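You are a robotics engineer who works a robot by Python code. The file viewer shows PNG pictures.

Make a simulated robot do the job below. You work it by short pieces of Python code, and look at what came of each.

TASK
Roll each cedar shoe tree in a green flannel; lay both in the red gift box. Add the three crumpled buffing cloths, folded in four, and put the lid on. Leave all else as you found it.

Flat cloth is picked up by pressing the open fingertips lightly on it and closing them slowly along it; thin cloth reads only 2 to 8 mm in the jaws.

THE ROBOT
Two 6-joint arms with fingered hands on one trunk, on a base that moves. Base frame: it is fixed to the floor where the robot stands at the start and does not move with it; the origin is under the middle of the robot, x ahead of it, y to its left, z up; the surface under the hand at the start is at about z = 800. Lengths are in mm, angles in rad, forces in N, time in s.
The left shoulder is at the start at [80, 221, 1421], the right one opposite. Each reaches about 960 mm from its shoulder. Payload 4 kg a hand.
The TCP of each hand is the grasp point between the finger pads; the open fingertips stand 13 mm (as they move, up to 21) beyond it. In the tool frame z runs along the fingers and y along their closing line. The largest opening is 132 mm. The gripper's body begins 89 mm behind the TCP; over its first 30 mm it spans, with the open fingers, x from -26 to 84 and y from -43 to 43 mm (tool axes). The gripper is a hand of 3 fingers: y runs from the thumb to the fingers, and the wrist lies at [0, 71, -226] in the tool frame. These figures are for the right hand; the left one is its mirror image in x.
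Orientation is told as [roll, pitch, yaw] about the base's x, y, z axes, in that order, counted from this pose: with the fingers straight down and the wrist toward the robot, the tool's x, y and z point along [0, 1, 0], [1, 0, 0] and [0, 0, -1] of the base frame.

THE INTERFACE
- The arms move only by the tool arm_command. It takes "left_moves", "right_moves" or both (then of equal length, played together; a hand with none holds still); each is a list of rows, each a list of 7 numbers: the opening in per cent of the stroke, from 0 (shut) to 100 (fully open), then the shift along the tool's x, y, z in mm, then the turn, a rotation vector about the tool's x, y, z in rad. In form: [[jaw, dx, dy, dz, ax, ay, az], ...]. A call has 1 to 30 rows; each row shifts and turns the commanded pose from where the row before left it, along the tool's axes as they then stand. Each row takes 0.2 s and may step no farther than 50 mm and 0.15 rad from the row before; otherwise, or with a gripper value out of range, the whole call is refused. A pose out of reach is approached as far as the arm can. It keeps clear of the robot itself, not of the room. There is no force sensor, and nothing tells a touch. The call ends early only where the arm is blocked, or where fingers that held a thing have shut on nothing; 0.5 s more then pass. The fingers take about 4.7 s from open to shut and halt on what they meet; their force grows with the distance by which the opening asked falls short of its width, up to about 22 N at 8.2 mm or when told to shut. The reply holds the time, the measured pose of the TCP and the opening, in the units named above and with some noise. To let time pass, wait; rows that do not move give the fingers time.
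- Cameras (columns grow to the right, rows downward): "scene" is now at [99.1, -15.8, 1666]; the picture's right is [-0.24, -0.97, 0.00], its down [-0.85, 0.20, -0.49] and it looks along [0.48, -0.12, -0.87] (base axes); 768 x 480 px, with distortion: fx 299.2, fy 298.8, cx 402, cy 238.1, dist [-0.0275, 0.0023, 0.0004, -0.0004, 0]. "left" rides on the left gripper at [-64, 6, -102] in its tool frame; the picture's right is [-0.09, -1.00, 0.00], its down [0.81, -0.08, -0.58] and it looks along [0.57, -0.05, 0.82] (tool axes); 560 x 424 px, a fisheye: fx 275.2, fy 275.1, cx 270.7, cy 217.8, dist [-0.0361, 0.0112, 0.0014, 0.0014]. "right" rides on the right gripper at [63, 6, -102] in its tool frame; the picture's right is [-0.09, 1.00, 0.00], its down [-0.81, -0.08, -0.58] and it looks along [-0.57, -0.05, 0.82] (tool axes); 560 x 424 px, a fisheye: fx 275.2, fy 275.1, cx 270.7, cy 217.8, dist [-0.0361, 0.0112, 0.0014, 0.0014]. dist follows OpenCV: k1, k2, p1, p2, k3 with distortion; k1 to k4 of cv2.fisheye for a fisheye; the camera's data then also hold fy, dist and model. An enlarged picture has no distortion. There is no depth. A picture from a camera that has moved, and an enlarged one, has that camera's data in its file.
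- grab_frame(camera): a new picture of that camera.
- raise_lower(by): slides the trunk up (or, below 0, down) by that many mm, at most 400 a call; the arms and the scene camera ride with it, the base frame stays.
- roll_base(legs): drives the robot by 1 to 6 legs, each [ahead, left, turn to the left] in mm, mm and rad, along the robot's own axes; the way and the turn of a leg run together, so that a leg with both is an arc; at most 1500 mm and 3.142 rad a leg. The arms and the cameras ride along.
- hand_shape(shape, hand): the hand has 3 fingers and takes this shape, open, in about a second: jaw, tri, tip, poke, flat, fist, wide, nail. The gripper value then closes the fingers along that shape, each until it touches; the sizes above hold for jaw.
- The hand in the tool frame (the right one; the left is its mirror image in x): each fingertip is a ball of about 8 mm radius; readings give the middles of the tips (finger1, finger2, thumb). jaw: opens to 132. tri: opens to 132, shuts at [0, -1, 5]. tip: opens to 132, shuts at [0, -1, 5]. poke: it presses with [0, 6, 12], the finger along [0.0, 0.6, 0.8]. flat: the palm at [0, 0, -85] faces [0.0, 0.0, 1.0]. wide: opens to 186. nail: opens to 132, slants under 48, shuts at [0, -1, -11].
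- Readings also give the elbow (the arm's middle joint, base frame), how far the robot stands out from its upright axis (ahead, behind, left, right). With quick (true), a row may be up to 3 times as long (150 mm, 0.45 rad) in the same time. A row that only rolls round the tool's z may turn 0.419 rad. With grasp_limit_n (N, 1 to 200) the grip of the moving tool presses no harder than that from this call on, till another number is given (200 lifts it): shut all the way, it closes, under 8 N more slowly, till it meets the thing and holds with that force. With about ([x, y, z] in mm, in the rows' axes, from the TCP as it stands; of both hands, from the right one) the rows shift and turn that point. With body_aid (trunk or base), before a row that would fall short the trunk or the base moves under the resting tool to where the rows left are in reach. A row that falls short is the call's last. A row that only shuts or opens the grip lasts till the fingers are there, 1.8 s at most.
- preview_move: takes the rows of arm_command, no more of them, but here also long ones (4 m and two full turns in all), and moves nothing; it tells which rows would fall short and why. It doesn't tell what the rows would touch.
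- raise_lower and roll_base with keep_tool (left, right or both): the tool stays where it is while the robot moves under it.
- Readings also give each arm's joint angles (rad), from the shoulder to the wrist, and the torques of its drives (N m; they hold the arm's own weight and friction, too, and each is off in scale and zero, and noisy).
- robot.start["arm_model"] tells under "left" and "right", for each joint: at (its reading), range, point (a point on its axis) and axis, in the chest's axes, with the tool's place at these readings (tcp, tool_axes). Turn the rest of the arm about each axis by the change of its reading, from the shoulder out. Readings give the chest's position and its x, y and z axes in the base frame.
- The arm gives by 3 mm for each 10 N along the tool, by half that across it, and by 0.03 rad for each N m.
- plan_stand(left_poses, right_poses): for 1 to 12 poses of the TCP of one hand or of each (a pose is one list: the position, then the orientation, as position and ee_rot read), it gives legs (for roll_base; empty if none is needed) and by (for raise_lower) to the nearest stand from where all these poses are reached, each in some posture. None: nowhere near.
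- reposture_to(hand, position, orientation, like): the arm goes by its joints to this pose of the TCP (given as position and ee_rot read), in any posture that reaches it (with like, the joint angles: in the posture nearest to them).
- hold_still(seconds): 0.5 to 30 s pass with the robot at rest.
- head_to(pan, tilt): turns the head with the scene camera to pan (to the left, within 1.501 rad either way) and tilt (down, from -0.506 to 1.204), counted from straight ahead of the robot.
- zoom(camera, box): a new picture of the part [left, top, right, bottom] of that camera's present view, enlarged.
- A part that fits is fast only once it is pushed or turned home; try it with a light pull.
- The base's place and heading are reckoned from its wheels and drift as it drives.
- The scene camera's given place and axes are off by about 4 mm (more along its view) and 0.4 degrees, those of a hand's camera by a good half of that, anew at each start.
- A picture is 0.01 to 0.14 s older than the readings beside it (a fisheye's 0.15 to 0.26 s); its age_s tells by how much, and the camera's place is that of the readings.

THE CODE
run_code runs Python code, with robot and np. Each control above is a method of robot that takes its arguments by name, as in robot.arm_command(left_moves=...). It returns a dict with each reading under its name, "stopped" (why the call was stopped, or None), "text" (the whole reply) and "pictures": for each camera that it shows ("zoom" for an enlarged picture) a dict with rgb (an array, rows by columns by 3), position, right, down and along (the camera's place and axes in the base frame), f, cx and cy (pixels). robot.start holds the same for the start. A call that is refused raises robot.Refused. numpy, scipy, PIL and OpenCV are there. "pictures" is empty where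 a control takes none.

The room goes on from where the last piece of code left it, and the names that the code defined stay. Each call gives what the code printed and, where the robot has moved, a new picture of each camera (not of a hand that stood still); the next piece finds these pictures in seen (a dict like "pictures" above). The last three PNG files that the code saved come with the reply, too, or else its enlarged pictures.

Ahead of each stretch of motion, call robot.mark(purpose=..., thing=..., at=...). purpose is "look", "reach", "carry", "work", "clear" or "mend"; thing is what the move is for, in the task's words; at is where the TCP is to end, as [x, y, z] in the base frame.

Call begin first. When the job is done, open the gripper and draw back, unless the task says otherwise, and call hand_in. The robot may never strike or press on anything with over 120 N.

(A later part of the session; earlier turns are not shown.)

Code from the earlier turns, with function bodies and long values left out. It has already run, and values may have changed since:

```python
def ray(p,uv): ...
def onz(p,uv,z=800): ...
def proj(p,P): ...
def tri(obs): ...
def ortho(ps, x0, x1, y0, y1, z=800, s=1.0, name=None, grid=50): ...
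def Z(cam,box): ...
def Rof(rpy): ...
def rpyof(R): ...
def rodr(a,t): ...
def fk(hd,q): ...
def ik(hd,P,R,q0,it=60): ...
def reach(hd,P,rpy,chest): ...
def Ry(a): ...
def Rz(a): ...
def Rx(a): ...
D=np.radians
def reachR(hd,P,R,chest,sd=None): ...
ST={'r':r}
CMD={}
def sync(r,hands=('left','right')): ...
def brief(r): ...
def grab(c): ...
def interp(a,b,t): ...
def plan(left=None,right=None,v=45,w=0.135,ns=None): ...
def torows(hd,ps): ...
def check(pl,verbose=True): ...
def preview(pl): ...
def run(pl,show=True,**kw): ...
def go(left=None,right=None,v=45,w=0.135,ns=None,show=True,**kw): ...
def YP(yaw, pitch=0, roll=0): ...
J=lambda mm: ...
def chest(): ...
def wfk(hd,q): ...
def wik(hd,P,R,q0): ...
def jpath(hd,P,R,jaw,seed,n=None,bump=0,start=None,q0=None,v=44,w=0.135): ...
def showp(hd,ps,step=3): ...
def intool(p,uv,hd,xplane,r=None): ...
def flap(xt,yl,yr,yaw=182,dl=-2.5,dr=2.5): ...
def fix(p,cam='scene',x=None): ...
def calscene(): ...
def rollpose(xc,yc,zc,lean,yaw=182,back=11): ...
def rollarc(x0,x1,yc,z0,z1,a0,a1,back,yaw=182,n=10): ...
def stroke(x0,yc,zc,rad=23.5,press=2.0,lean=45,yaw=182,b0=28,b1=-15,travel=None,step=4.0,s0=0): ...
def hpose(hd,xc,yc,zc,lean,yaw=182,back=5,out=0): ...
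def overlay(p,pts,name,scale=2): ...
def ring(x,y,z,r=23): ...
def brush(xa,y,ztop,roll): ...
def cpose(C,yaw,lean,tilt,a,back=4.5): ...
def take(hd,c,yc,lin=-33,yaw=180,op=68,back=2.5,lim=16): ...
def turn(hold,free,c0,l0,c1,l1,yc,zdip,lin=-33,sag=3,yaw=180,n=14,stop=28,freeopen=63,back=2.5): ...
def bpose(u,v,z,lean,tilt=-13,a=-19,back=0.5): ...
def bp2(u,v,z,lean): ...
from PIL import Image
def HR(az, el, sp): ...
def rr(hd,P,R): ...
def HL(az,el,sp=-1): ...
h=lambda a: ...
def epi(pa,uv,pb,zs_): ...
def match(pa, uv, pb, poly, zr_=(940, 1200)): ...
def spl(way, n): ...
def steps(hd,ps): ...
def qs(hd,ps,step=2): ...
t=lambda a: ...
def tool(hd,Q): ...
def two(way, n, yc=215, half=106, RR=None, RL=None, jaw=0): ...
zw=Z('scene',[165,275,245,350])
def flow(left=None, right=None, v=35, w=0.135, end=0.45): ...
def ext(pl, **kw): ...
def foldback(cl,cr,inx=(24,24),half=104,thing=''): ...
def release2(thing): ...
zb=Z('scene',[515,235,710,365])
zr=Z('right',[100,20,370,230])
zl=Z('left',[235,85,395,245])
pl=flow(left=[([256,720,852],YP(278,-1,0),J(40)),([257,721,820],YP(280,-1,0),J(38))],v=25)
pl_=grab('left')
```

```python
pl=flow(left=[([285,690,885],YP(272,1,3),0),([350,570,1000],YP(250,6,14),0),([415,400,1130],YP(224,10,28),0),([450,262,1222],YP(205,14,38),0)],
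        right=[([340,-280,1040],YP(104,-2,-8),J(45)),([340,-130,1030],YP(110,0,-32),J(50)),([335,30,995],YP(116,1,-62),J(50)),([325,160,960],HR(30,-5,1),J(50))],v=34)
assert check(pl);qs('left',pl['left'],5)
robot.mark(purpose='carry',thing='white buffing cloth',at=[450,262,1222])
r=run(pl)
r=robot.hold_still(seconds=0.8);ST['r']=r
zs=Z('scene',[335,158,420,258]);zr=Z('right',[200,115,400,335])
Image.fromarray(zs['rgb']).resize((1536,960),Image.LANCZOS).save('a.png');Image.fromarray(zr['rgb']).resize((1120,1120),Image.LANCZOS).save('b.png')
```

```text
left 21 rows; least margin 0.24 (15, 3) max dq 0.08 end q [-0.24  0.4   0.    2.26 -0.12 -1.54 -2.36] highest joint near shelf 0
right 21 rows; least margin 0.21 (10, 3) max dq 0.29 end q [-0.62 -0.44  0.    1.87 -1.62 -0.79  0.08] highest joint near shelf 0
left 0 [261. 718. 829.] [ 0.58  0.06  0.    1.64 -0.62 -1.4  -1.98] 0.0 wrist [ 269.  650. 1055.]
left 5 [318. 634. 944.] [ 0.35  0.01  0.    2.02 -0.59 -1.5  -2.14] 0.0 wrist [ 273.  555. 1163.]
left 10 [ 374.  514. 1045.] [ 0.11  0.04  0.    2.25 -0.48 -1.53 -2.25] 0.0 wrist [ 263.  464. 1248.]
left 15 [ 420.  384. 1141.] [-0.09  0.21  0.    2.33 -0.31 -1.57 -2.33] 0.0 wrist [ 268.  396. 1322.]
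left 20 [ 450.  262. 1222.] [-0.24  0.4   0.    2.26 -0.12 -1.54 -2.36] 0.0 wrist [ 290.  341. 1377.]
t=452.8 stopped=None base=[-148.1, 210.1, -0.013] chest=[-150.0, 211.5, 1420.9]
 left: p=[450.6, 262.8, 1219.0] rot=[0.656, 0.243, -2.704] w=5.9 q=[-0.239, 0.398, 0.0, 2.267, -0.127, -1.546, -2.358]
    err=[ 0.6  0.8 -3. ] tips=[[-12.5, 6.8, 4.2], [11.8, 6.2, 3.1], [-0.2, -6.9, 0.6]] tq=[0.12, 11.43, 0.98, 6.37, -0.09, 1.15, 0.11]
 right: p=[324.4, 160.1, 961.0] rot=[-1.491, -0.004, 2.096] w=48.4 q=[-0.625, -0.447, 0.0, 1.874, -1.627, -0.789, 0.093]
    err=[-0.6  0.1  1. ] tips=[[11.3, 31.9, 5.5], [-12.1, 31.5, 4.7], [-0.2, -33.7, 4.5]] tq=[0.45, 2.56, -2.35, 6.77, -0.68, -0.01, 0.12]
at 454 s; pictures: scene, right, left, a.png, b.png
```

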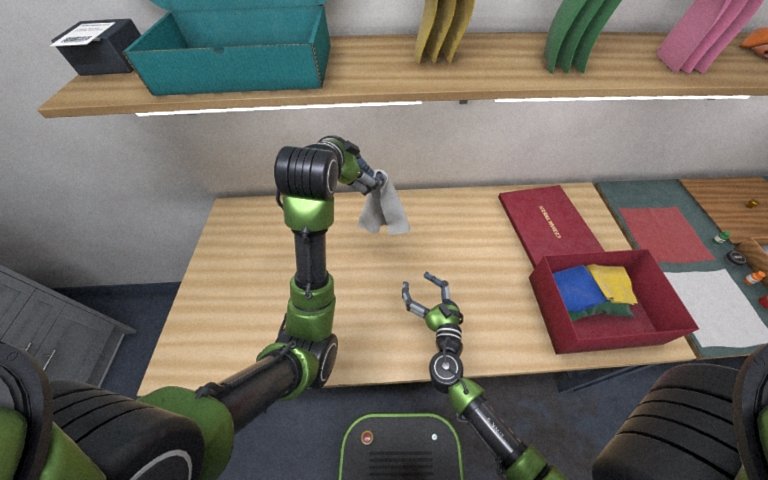

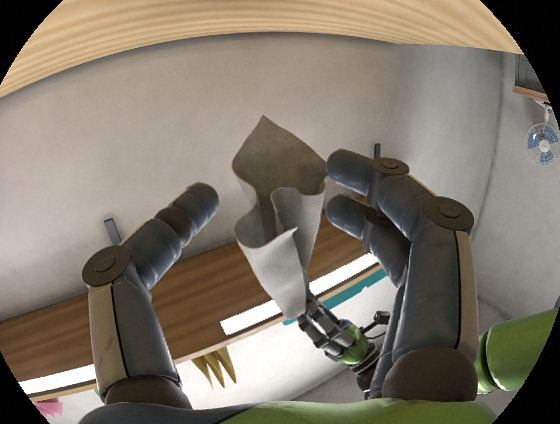

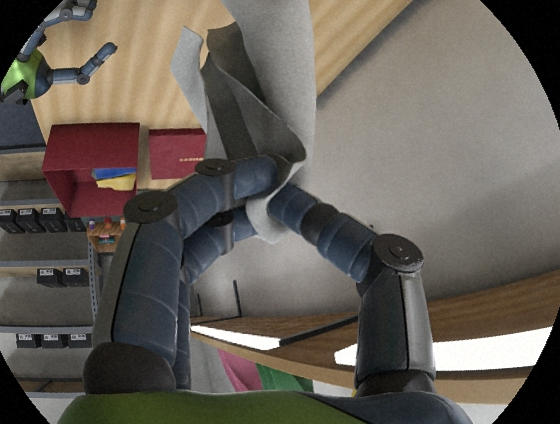

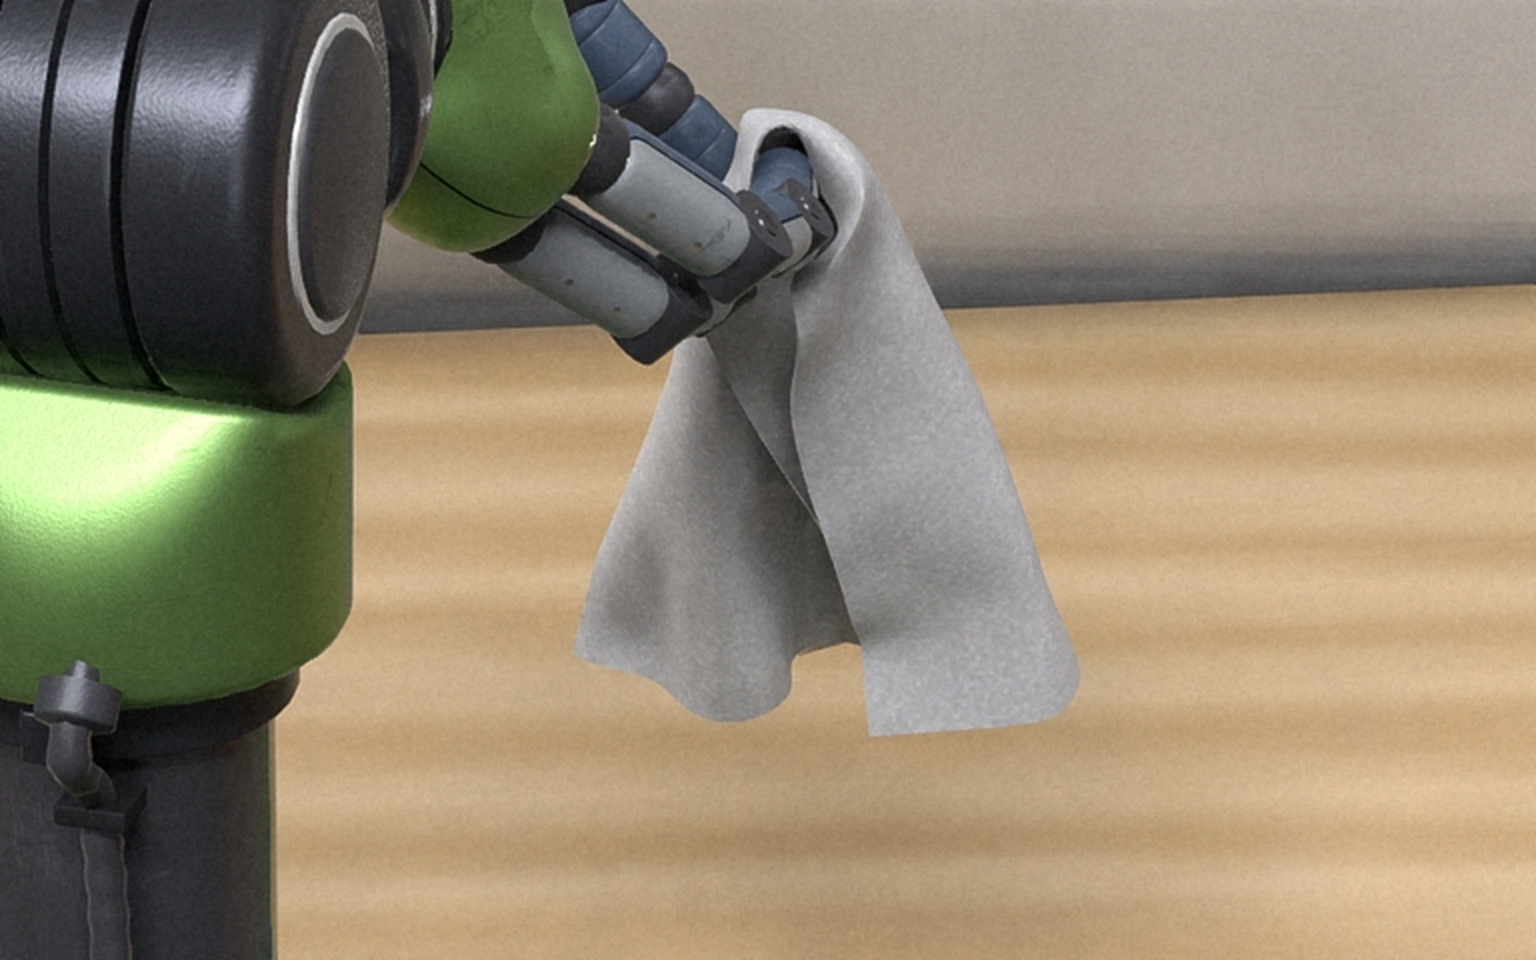

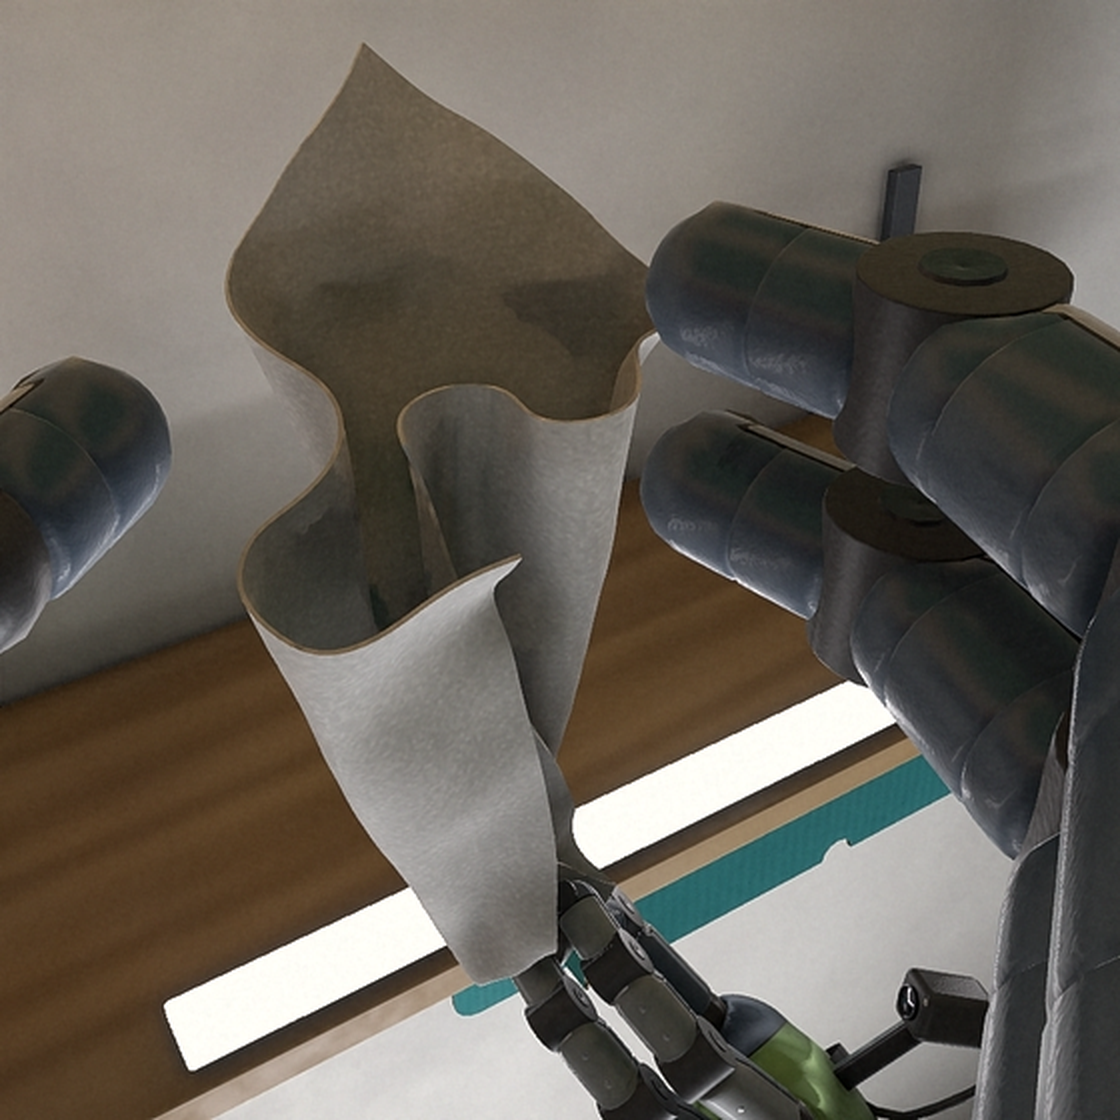

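```python
zsf=fix(zs)
C1,e=tri([(zsf,h((870,737))),(zr,h((520,555)))]);print('C1',C1,e)
eb=np.array([(520,555),(480,572),(430,600),(380,635),(330,655),(280,640),(245,600)])/2
eu=np.array([(520,555),(497,585),(503,625),(520,690),(538,760),(555,840),(557,930)])/2
for s in ((920,732),(980,727),(1040,718)): print('b',match(zsf,h(s),zr,eb,(1000,1150)))
for s in ((865,680),(850,610),(820,520),(795,430)): print('u',match(zsf,h(s),zr,eu,(1020,1220)))
G0=np.array(ST['r']['left_position'])
for z in (930,935,940,945,950,955): 
    Q=onz(zr,h((363,44)),z);print('low',Q,np.linalg.norm(Q-G0).round(),proj(zsf,np.array([Q]))*2)
print('C3',[ (onz(zsf,h((573,655)),z).round(),(proj(zr,np.array([onz(zsf,h((573,655)),z)]))*2).round()) for z in (980,1000,1020)])
```

```text
C1 [ 417.11  234.59 1048.13] [0.0, 0.0]
b (array([ 417.71,  220.95, 1049.33]), np.float64(0.5))
b (array([ 417.21,  204.61, 1051.92]), np.float64(0.4))
b (array([ 418.06,  188.34, 1054.52]), np.float64(0.4))
u (array([ 427.28,  235.59, 1060.38]), np.float64(0.2))
u (array([ 427.74,  238.42, 1090.  ]), np.float64(0.1))
u (array([ 427.78,  244.48, 1126.15]), np.float64(0.1))
u (array([ 429.18,  248.99, 1158.08]), np.float64(0.3))
low [377.59 188.51 930.  ] 307.0 [[1037.74 1077.07]]
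low [406.99 203.71 935.  ] 293.0 [[985.32 984.54]]
low [436.4 218.9 940. ] 283.0 [[934.44 894.75]]
low [465.81 234.1  945.  ] 276.0 [[885.04 807.56]]
low [495.21 249.3  950.  ] 273.0 [[837.05 722.87]]
low [524.62 264.5  955.  ] 274.0 [[790.42 640.57]]
C3 [(array([500., 329., 980.]), array([[619., 107.]])), (array([ 485.,  326., 1000.]), array([[646., 192.]])), (array([ 469.,  322., 1020.]), array([[673., 279.]]))]
at 454 s; pictures: none, as the robot has not moved
```

```python
zs2=Z('scene',[365,215,395,240]);Image.fromarray(zs2['rgb']).resize((1152,720),Image.LANCZOS).save('a.png')
A,e=tri([(zsf,h((795,657))),(zr,h((363,44)))]);print(A,e)
e1=np.array([(363,44),(340,90),(318,128),(285,175),(250,232),(230,275)])/2
Q=[match(zsf,h(s),zr,e1,(940,1050)) for s in ((820,649),(848,643))];print(Q)
d1=Q[-1][0]-A;d1/=np.linalg.norm(d1)
best=[]
for uv in ((415,94),(480,130)):
    c0=np.array(zr['position']);rv=onz(zr,h(uv),1000)-c0;rv/=np.linalg.norm(rv)
    s=((A-c0)@d1)/(rv@d1);P2=c0+s*rv;d2=(P2-A)/np.linalg.norm(P2-A);n=np.cross(d1,d2);print(P2,d1,d2,'normal',n,'plane az',np.degrees(np.arctan2(n[0],-n[1]))%180)
for az,el in ((60,-10),(70,-10),(75,-15),(80,-20),(70,10),(75,10),(80,15)):
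    print(az,el,[(np.round(q,2).tolist(),round(m,2)) for q,m in rr('right',[515,255,975],HR(az,el,1))])
```

```text
[519.14 262.38 953.95] [0.7, 0.7]
[(array([516.53, 254.58, 960.73]), np.float64(0.1)), (array([512.96, 245.33, 968.13]), np.float64(0.3))]
[518.09 275.09 968.76] [-0.27 -0.74  0.62] [-0.05  0.65  0.76] normal [-0.96  0.17 -0.21] plane az 79.96176222764652
[506.82 287.69 979.  ] [-0.27 -0.74  0.62] [-0.33  0.67  0.66] normal [-0.91 -0.02 -0.42] plane az 91.45837956283071
60 -10 [([-0.26, 0.14, 0.0, 1.43, 0.62, -0.15, -2.31], np.float64(0.69))]
70 -10 [([-0.19, 0.2, 0.0, 1.34, 1.26, -0.35, -2.97], np.float64(0.03))]
75 -15 [([-0.16, 0.25, 0.0, 1.34, 1.11, -0.49, -2.89], np.float64(0.11))]
80 -20 [([-0.15, 0.29, 0.0, 1.33, 1.01, -0.61, -2.87], np.float64(0.13))]
70 10 [([-0.19, 0.27, 0.0, 1.01, -0.7, 0.54, -0.79], np.float64(0.97)), ([-0.19, 0.27, 0.0, 1.01, 2.45, -0.54, 2.35], np.float64(0.42))]
75 10 [([-0.15, 0.32, 0.0, 0.93, -0.83, 0.64, -0.67], np.float64(0.9)), ([-0.15, 0.32, 0.0, 0.93, 2.31, -0.64, 2.47], np.float64(0.53))]
80 15 [([-0.14, 0.44, 0.0, 0.69, -0.77, 0.84, -0.71], np.float64(0.66)), ([-0.14, 0.44, 0.0, 0.69, 2.38, -0.84, 2.43], np.float64(0.48))]
at 455 s; pictures: a.png
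```

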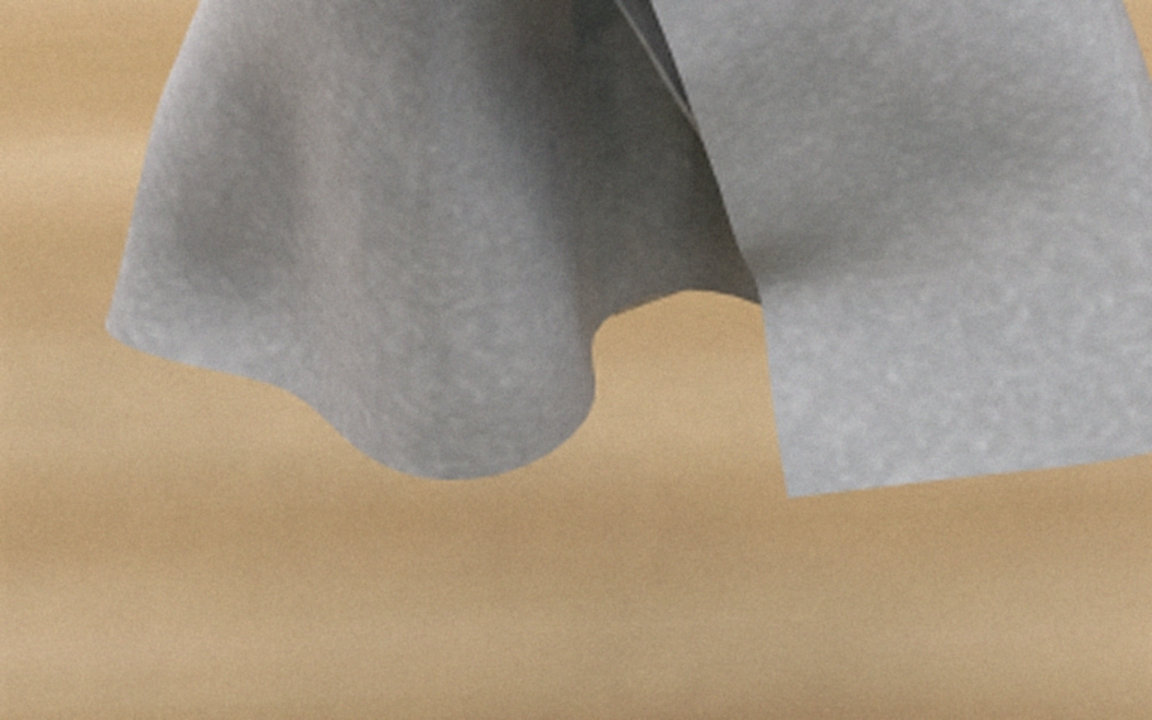

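```python
for P in ([420,270,1228],[410,250,1228]):
  for yaw in (175,180,185):
    print(P,yaw,[(np.round(q,2).tolist(),round(m,2)) for q,m in rr('left',P,YP(yaw,14,40))])
for az,el in ((30,5),(35,5),(35,-5),(40,0)):
    print(az,el,[(np.round(q,2).tolist(),round(m,2)) for q,m in rr('right',[480,232,982],HR(az,el,1))])
```

```text
[420, 270, 1228] 175 [([-0.01, 0.44, 0.0, 2.19, 0.57, -1.58, -2.68], np.float64(0.32))]
[420, 270, 1228] 180 [([-0.04, 0.42, 0.0, 2.24, 0.47, -1.57, -2.62], np.float64(0.33))]
[420, 270, 1228] 185 [([-0.07, 0.4, 0.0, 2.27, 0.37, -1.56, -2.57], np.float64(0.29))]
[410, 250, 1228] 175 [([-0.07, 0.43, 0.0, 2.22, 0.53, -1.58, -2.65], np.float64(0.34))]
[410, 250, 1228] 180 [([-0.09, 0.4, 0.0, 2.26, 0.42, -1.57, -2.59], np.float64(0.3))]
[410, 250, 1228] 185 [([-0.12, 0.39, 0.0, 2.3, 0.32, -1.57, -2.54], np.float64(0.27))]
30 5 [([-0.54, 0.01, 0.0, 1.42, -1.83, -0.73, 0.34], np.float64(1.04))]
35 5 [([-0.49, -0.0, 0.0, 1.44, -1.9, -0.6, 0.4], np.float64(0.97))]
35 -5 [([-0.49, -0.02, 0.0, 1.58, -1.47, -0.57, -0.13], np.float64(0.99))]
40 0 [([-0.43, -0.02, 0.0, 1.52, -1.74, -0.43, 0.18], np.float64(1.05))]
at 455 s; pictures: none, as the robot has not moved
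```

```python
sync(ST['r'],['right'])
pl=flow(left=[([420,280,1230],YP(170,14,38),0)],right=[([392,180,972],HR(35,3,1),J(36))],v=20,w=0.09)
assert check(pl)
robot.mark(purpose='reach',thing='white buffing cloth',at=[392,180,972])
run(pl,False);r=robot.hold_still(seconds=0.8);ST['r']=r
zs=Z('scene',[340,175,425,270]);zr=Z('right',[180,95,400,335])
Image.fromarray(zs['rgb']).resize((1536,960),Image.LANCZOS).save('a.png');Image.fromarray(zr['rgb']).resize((1120,1120),Image.LANCZOS).save('b.png')
```

```text
left 7 rows; least margin 0.25 (6, 6) max dq 0.12 end q [ 0.02  0.48  0.    2.16  0.65 -1.62 -2.75] highest joint near shelf 0
right 7 rows; least margin 0.72 (0, 3) max dq 0.05 end q [-0.46 -0.27  0.    1.69 -1.88 -0.57  0.38] highest joint near shelf 0
at 458 s; pictures: scene, right, left, a.png, b.png
```

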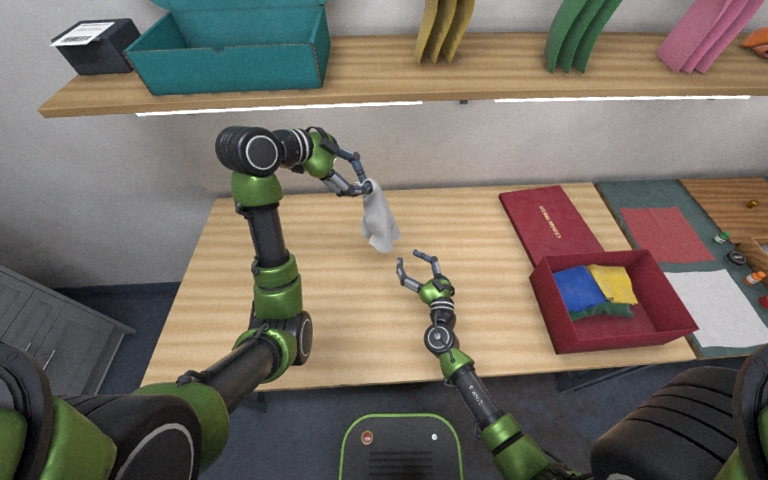

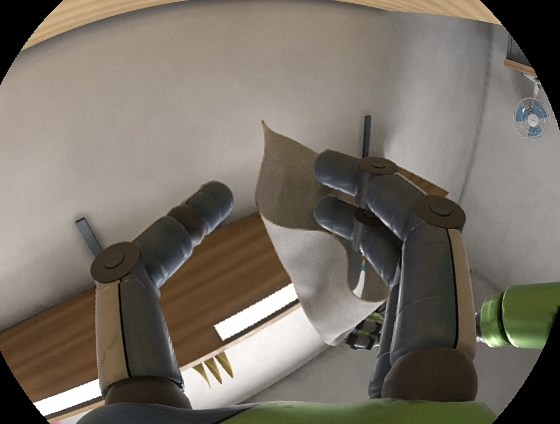

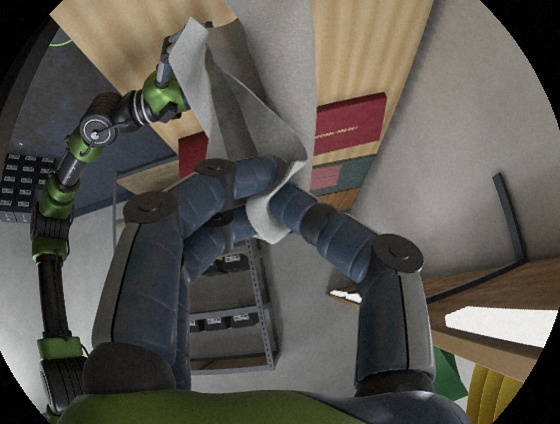

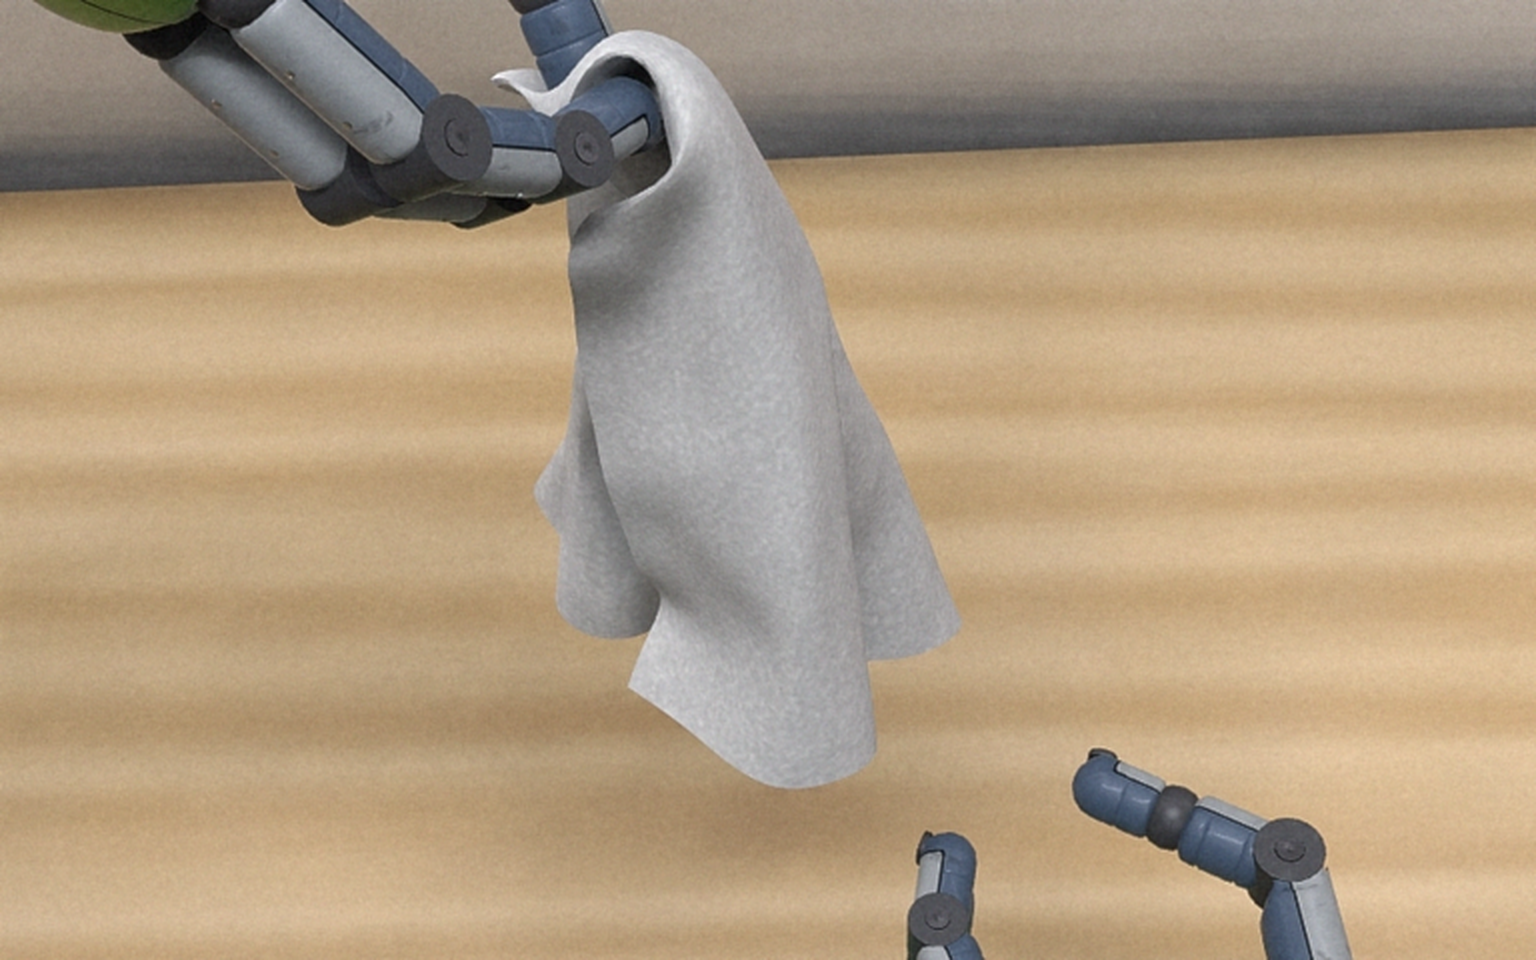

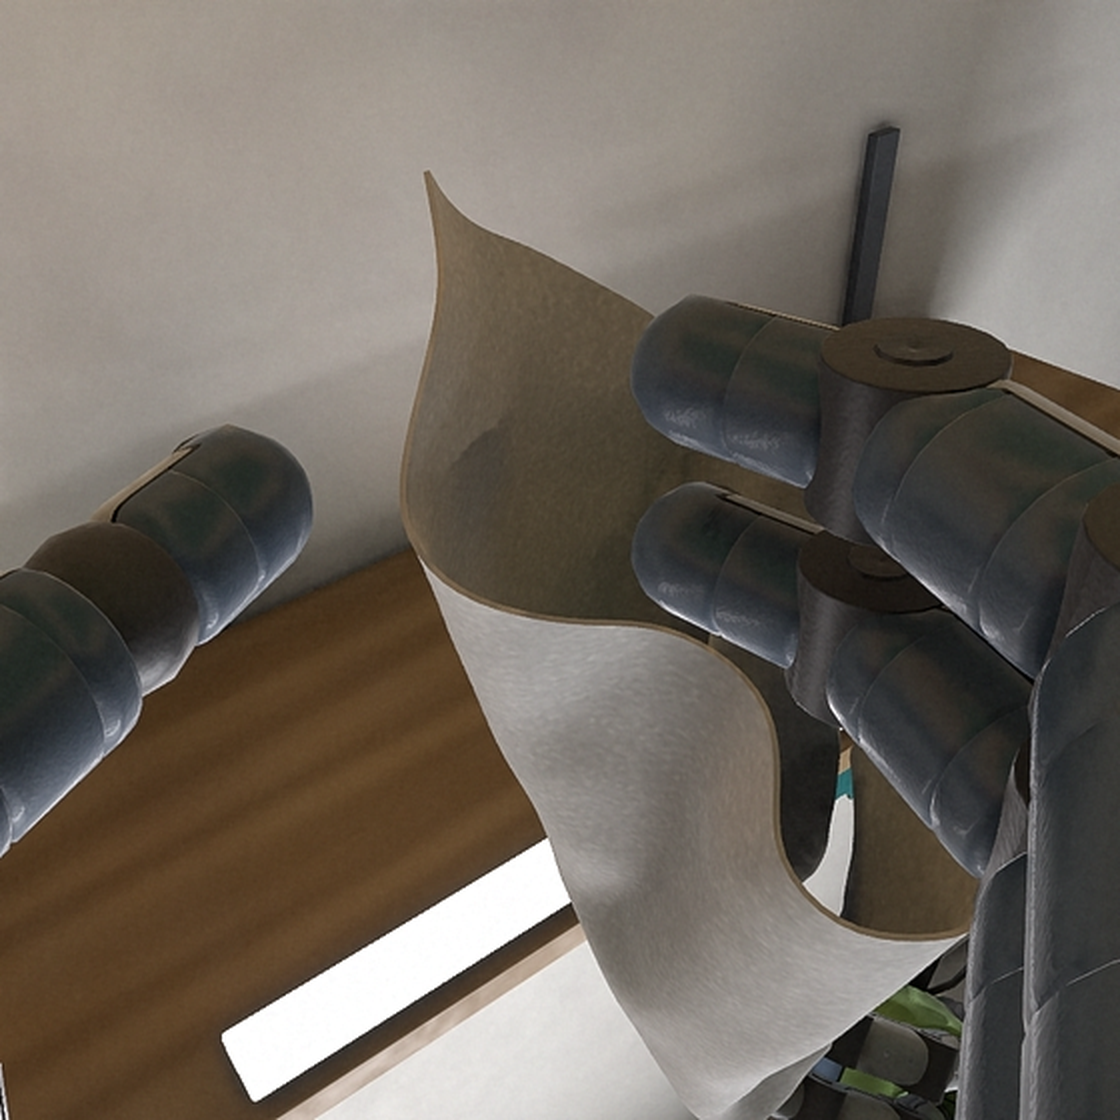

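```python
zsf=fix(zs);zrA=zr
Pl=np.array(ST['r']['left_position']);pred=Pl+Rz(D(-35))@(np.array([523,264,954.5])-G0)
c0=np.array(zr['position']);rv=onz(zr,h((427,171)),1000)-c0;rv/=np.linalg.norm(rv);A=c0+((pred-c0)@rv)*rv;print(pred,A,np.linalg.norm(A-pred))
print('bend',tri([(zsf,h((960,625))),(zr,h((407,520)))]))
Rg=HR(37,5,1);d=Rg[:,2];G=A+np.array([-4,4,24])-4*d
go(right=[(G-48*d,Rg,J(30))],v=22,show=False)
zr=Z('right',[180,80,400,320]);Image.fromarray(zr['rgb']).resize((1120,1120),Image.LANCZOS).save('b.png')
```

```text
[480.68 240.7  962.8 ] [481.65 237.41 965.82] 4.570592869216047
bend (array([ 440.32,  199.88, 1006.13]), [0.3, 0.3])
at 460 s; pictures: scene, right, b.png
```

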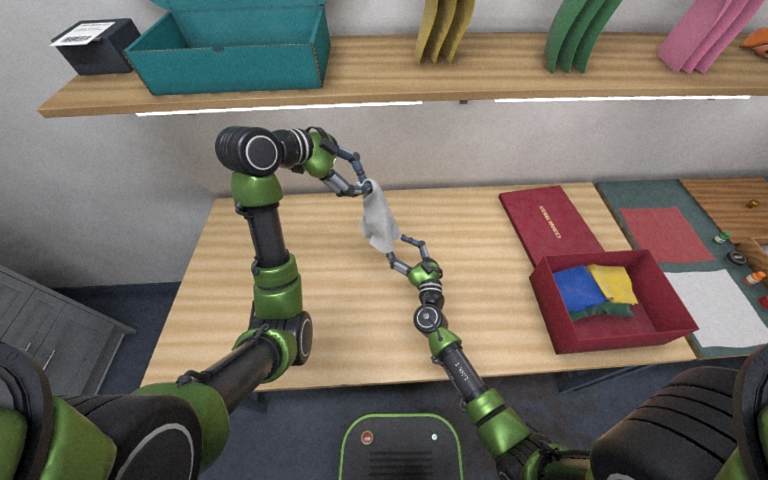

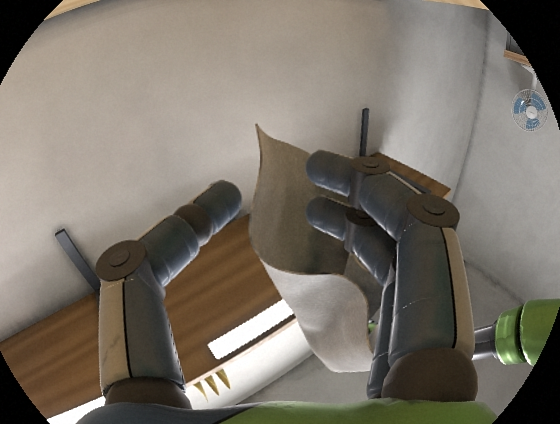

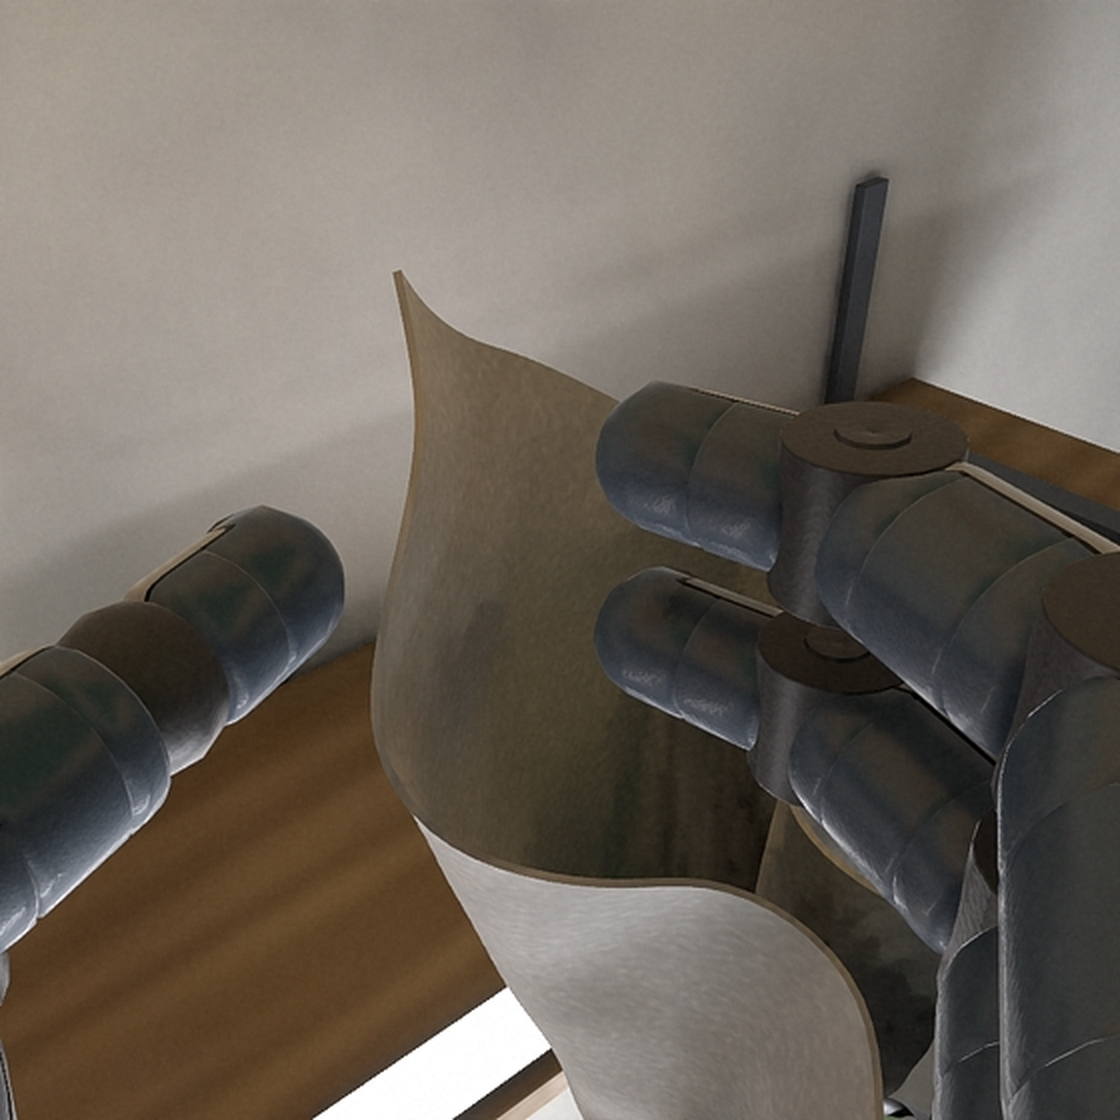

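```python
A2,e=tri([(zrA,h((427,171))),(zr,h((397,271)))]);print(A2,e,tool('right',A2),tool('right',A))
def match2(pa,uv,pb,poly,dr=(60,260)):
    poly=np.array(poly,float);dense=np.concatenate([np.linspace(poly[i],poly[i+1],30) for i in range(len(poly)-1)])
    c0=np.array(pa['position']);rv=onz(pa,uv,c0[2]+50)-c0;rv/=np.linalg.norm(rv)
    if rv@np.array(pa['along'])<0: rv=-rv
    P=c0+np.linspace(*dr,401)[:,None]*rv;U=proj(pb,P)
    dd=np.linalg.norm(U[:,None]-dense[None],axis=2).min(1);i=dd.argmin();return P[i],round(dd[i],1)
ef=np.array([(427,171),(445,200),(470,222),(520,243),(580,272),(650,312)])/2
for uv in ((450,326),(500,348),(560,372),(610,396)):
    Q,e=match2(zr,h(uv),zrA,ef);print(Q,e,tool('right',Q))
print(tool('right',[440.3,199.9,1006.1]))
```

```text
[477.88 235.24 964.48] [0.2, 0.2] [23.7 -5.7 46.9] [22.7 -6.3 51.3]
[503.35 260.97 987.48] 0.3 [ 3.5 -0.5 84.3]
[490.82 261.97 988.2 ] 0.2 [ 2.1  7.8 75. ]
[494.14 277.87 999.14] 0.2 [-7.9 18.5 88. ]
[ 489.21  285.65 1005.11] 0.1 [-13.8  27.7  89.2]
[-21.7 -11.5  -1.1]
at 460 s; pictures: none, as the robot has not moved
```

```python
P0=CMD['right'][0];G=P0+Rg@np.array([0,-2,44.])
robot.mark(purpose='reach',thing='white buffing cloth',at=G.round().tolist())
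go(right=[(G,None,J(26))],ns=[4],show=False)
zrB=Z('right',[170,100,390,320]);Image.fromarray(zrB['rgb']).resize((840,840),Image.LANCZOS).save('a.png')
print(proj(zrB,np.array([A2]))*1.5)
```

```text
[[328.77 228.86]]
at 462 s; pictures: scene, right, a.png
```

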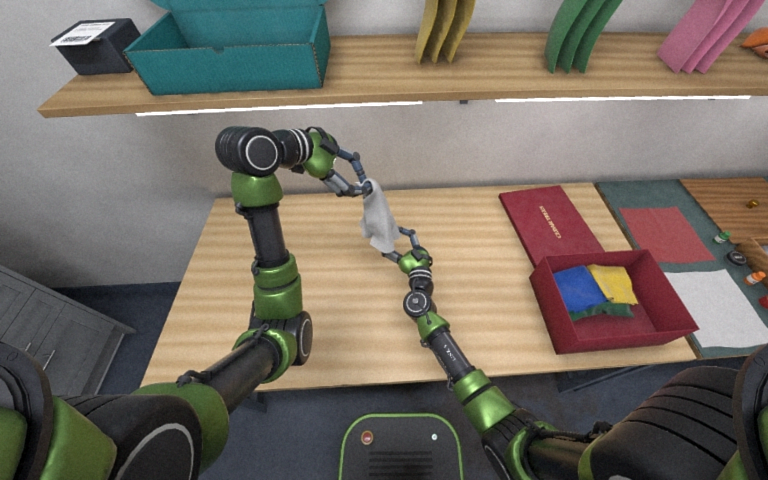

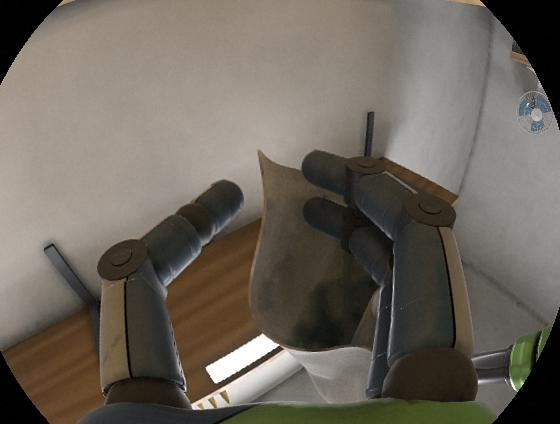

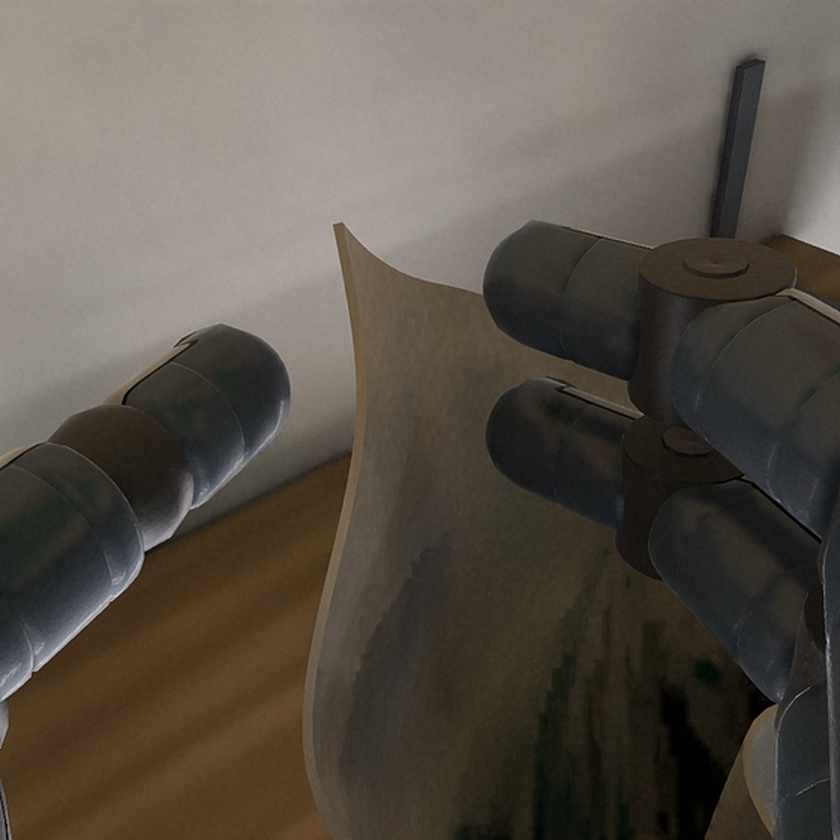

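```python
go(right=[(None,None,J(19)),(None,None,J(13)),(None,None,0)],grasp_limit_n=16)
zr=Z('right',[170,100,390,320]);Image.fromarray(zr['rgb']).resize((840,840),Image.LANCZOS).save('b.png')
print(np.linalg.norm(CMD['right'][0]-CMD['left'][0]))
```

```text
t=464.7 stopped=None base=[-148.1, 210.1, -0.013] chest=[-149.1, 212.3, 1420.9]
 left: p=[420.6, 281.5, 1227.3] rot=[0.661, 0.239, 2.967] w=5.9 q=[0.023, 0.469, 0.0, 2.166, 0.651, -1.627, -2.751]
    err=[ 0.6  1.5 -2.7] tips=[[-12.5, 6.8, 4.2], [12.3, 6.7, 4.5], [-0.2, -6.9, 0.6]] tq=[0.19, 12.64, 0.96, 6.04, 0.3, 1.06, 0.12]
 right: p=[472.3, 235.1, 988.3] rot=[-1.648, 0.002, 2.215] w=0.0 q=[-0.485, -0.031, 0.0, 1.497, -1.862, -0.555, 0.351]
    err=[-0.18  0.08 -0.82] tips=[[12.4, 7.3, 7.5], [-11.6, 5.6, 6.5], [-0.3, -7.6, 6.1]] tq=[0.21, 11.45, -2.21, 7.71, -0.45, -0.26, -0.06]
250.597208738421
at 465 s; pictures: scene, right, b.png
```

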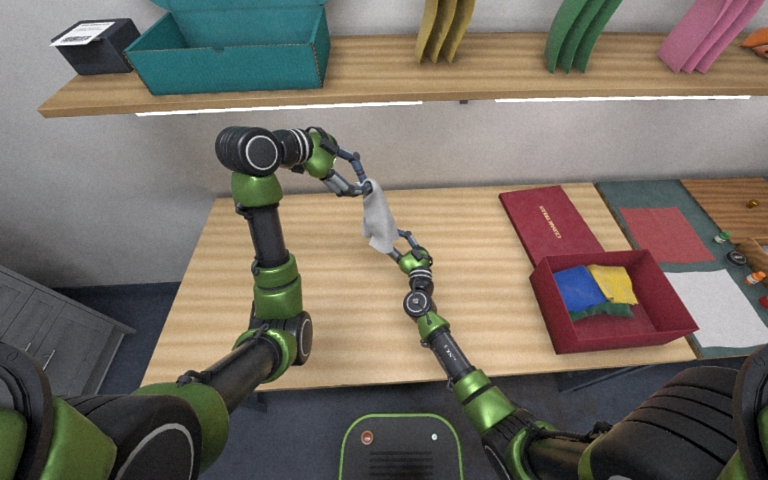

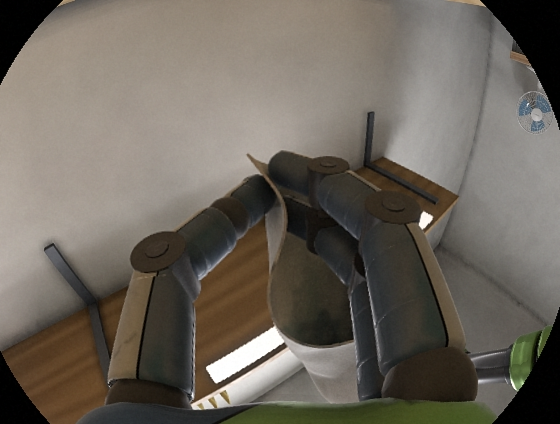

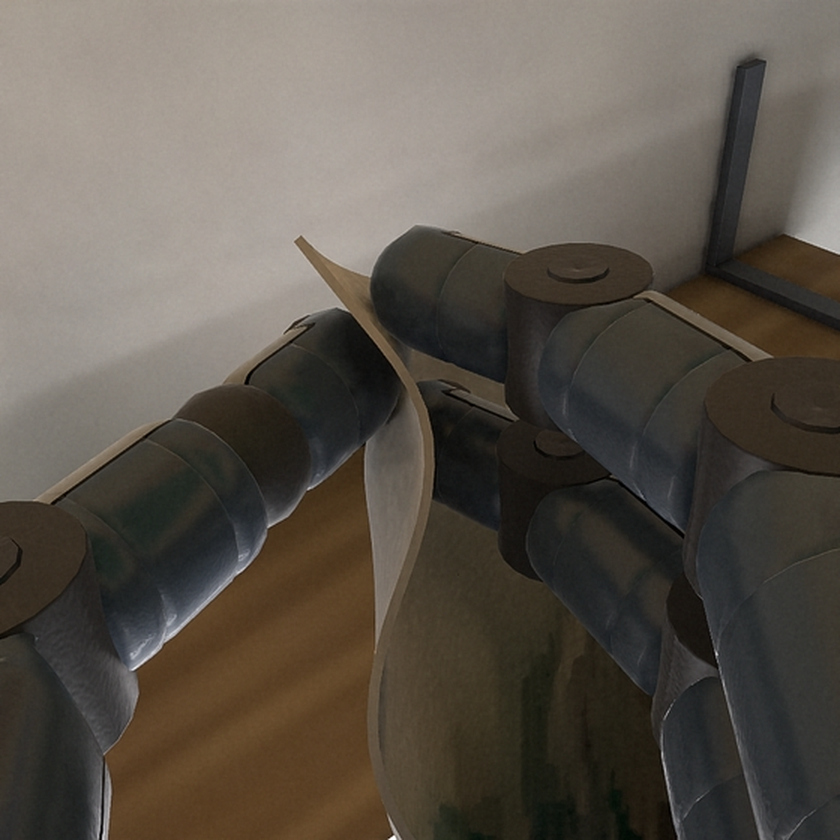

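```python
pl=flow(right=[([462,175,1025],YP(132,6,-68),0),([452,158,1105],YP(144,15,-48),0),([450,205,1168],YP(155,20,-38),0)],
        left=[([432,335,1185],YP(188,12,46),0),([442,355,1095],YP(208,8,55),0),([445,305,1010],YP(225,5,63),0)],v=22)
print([round(np.linalg.norm(a[0]-b[0])) for a,b in zip(pl['right'],pl['left'])]);assert check(pl)
robot.mark(purpose='work',thing='white buffing cloth',at=[450,205,1168])
run(pl)
zs=Z('scene',[340,160,450,270]);zr=Z('right',[170,100,390,320])
Image.fromarray(zs['rgb']).save('a.png');Image.fromarray(zr['rgb']).resize((840,840),Image.LANCZOS).save('b.png')
```

```text
[246, 241, 236, 230, 222, 214, 207, 202, 196, 189, 183, 180, 183, 187]
left 14 rows; least margin 0.27 (0, 6) max dq 0.18 end q [-0.12 -0.15  0.    2.01 -0.21 -0.6  -1.75] highest joint near shelf 0
right 14 rows; least margin 0.36 (11, 3) max dq 0.51 end q [-0.39  0.26  0.    2.2  -0.29 -1.27 -2.28] highest joint near shelf 0
t=468.9 stopped=None base=[-148.1, 210.1, -0.013] chest=[-149.7, 212.3, 1420.9]
 left: p=[444.5, 306.2, 1007.6] rot=[1.098, 0.089, -2.358] w=5.9 q=[-0.117, -0.159, 0.0, 2.014, -0.202, -0.59, -1.752]
    err=[-0.5  1.2 -2.4] tips=[[-12.2, 6.2, 4.4], [12.5, 5.8, 3.2], [-0.2, -6.9, 0.6]] tq=[0.39, 6.09, 0.88, 9.59, 0.01, 1.2, 0.15]
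 right: p=[450.8, 205.8, 1167.9] rot=[-0.658, 0.344, 2.705] w=0.0 q=[-0.4, 0.265, 0.0, 2.203, -0.293, -1.286, -2.285]
    err=[ 0.8  0.8 -0.1] tips=[[12.5, 6.3, 7.3], [-12.0, 4.2, 7.0], [-1.2, -4.7, 6.0]] tq=[-0.89, 15.15, -2.59, 5.93, -0.24, 0.95, -0.03]
at 469 s; pictures: scene, right, left, a.png, b.png
```

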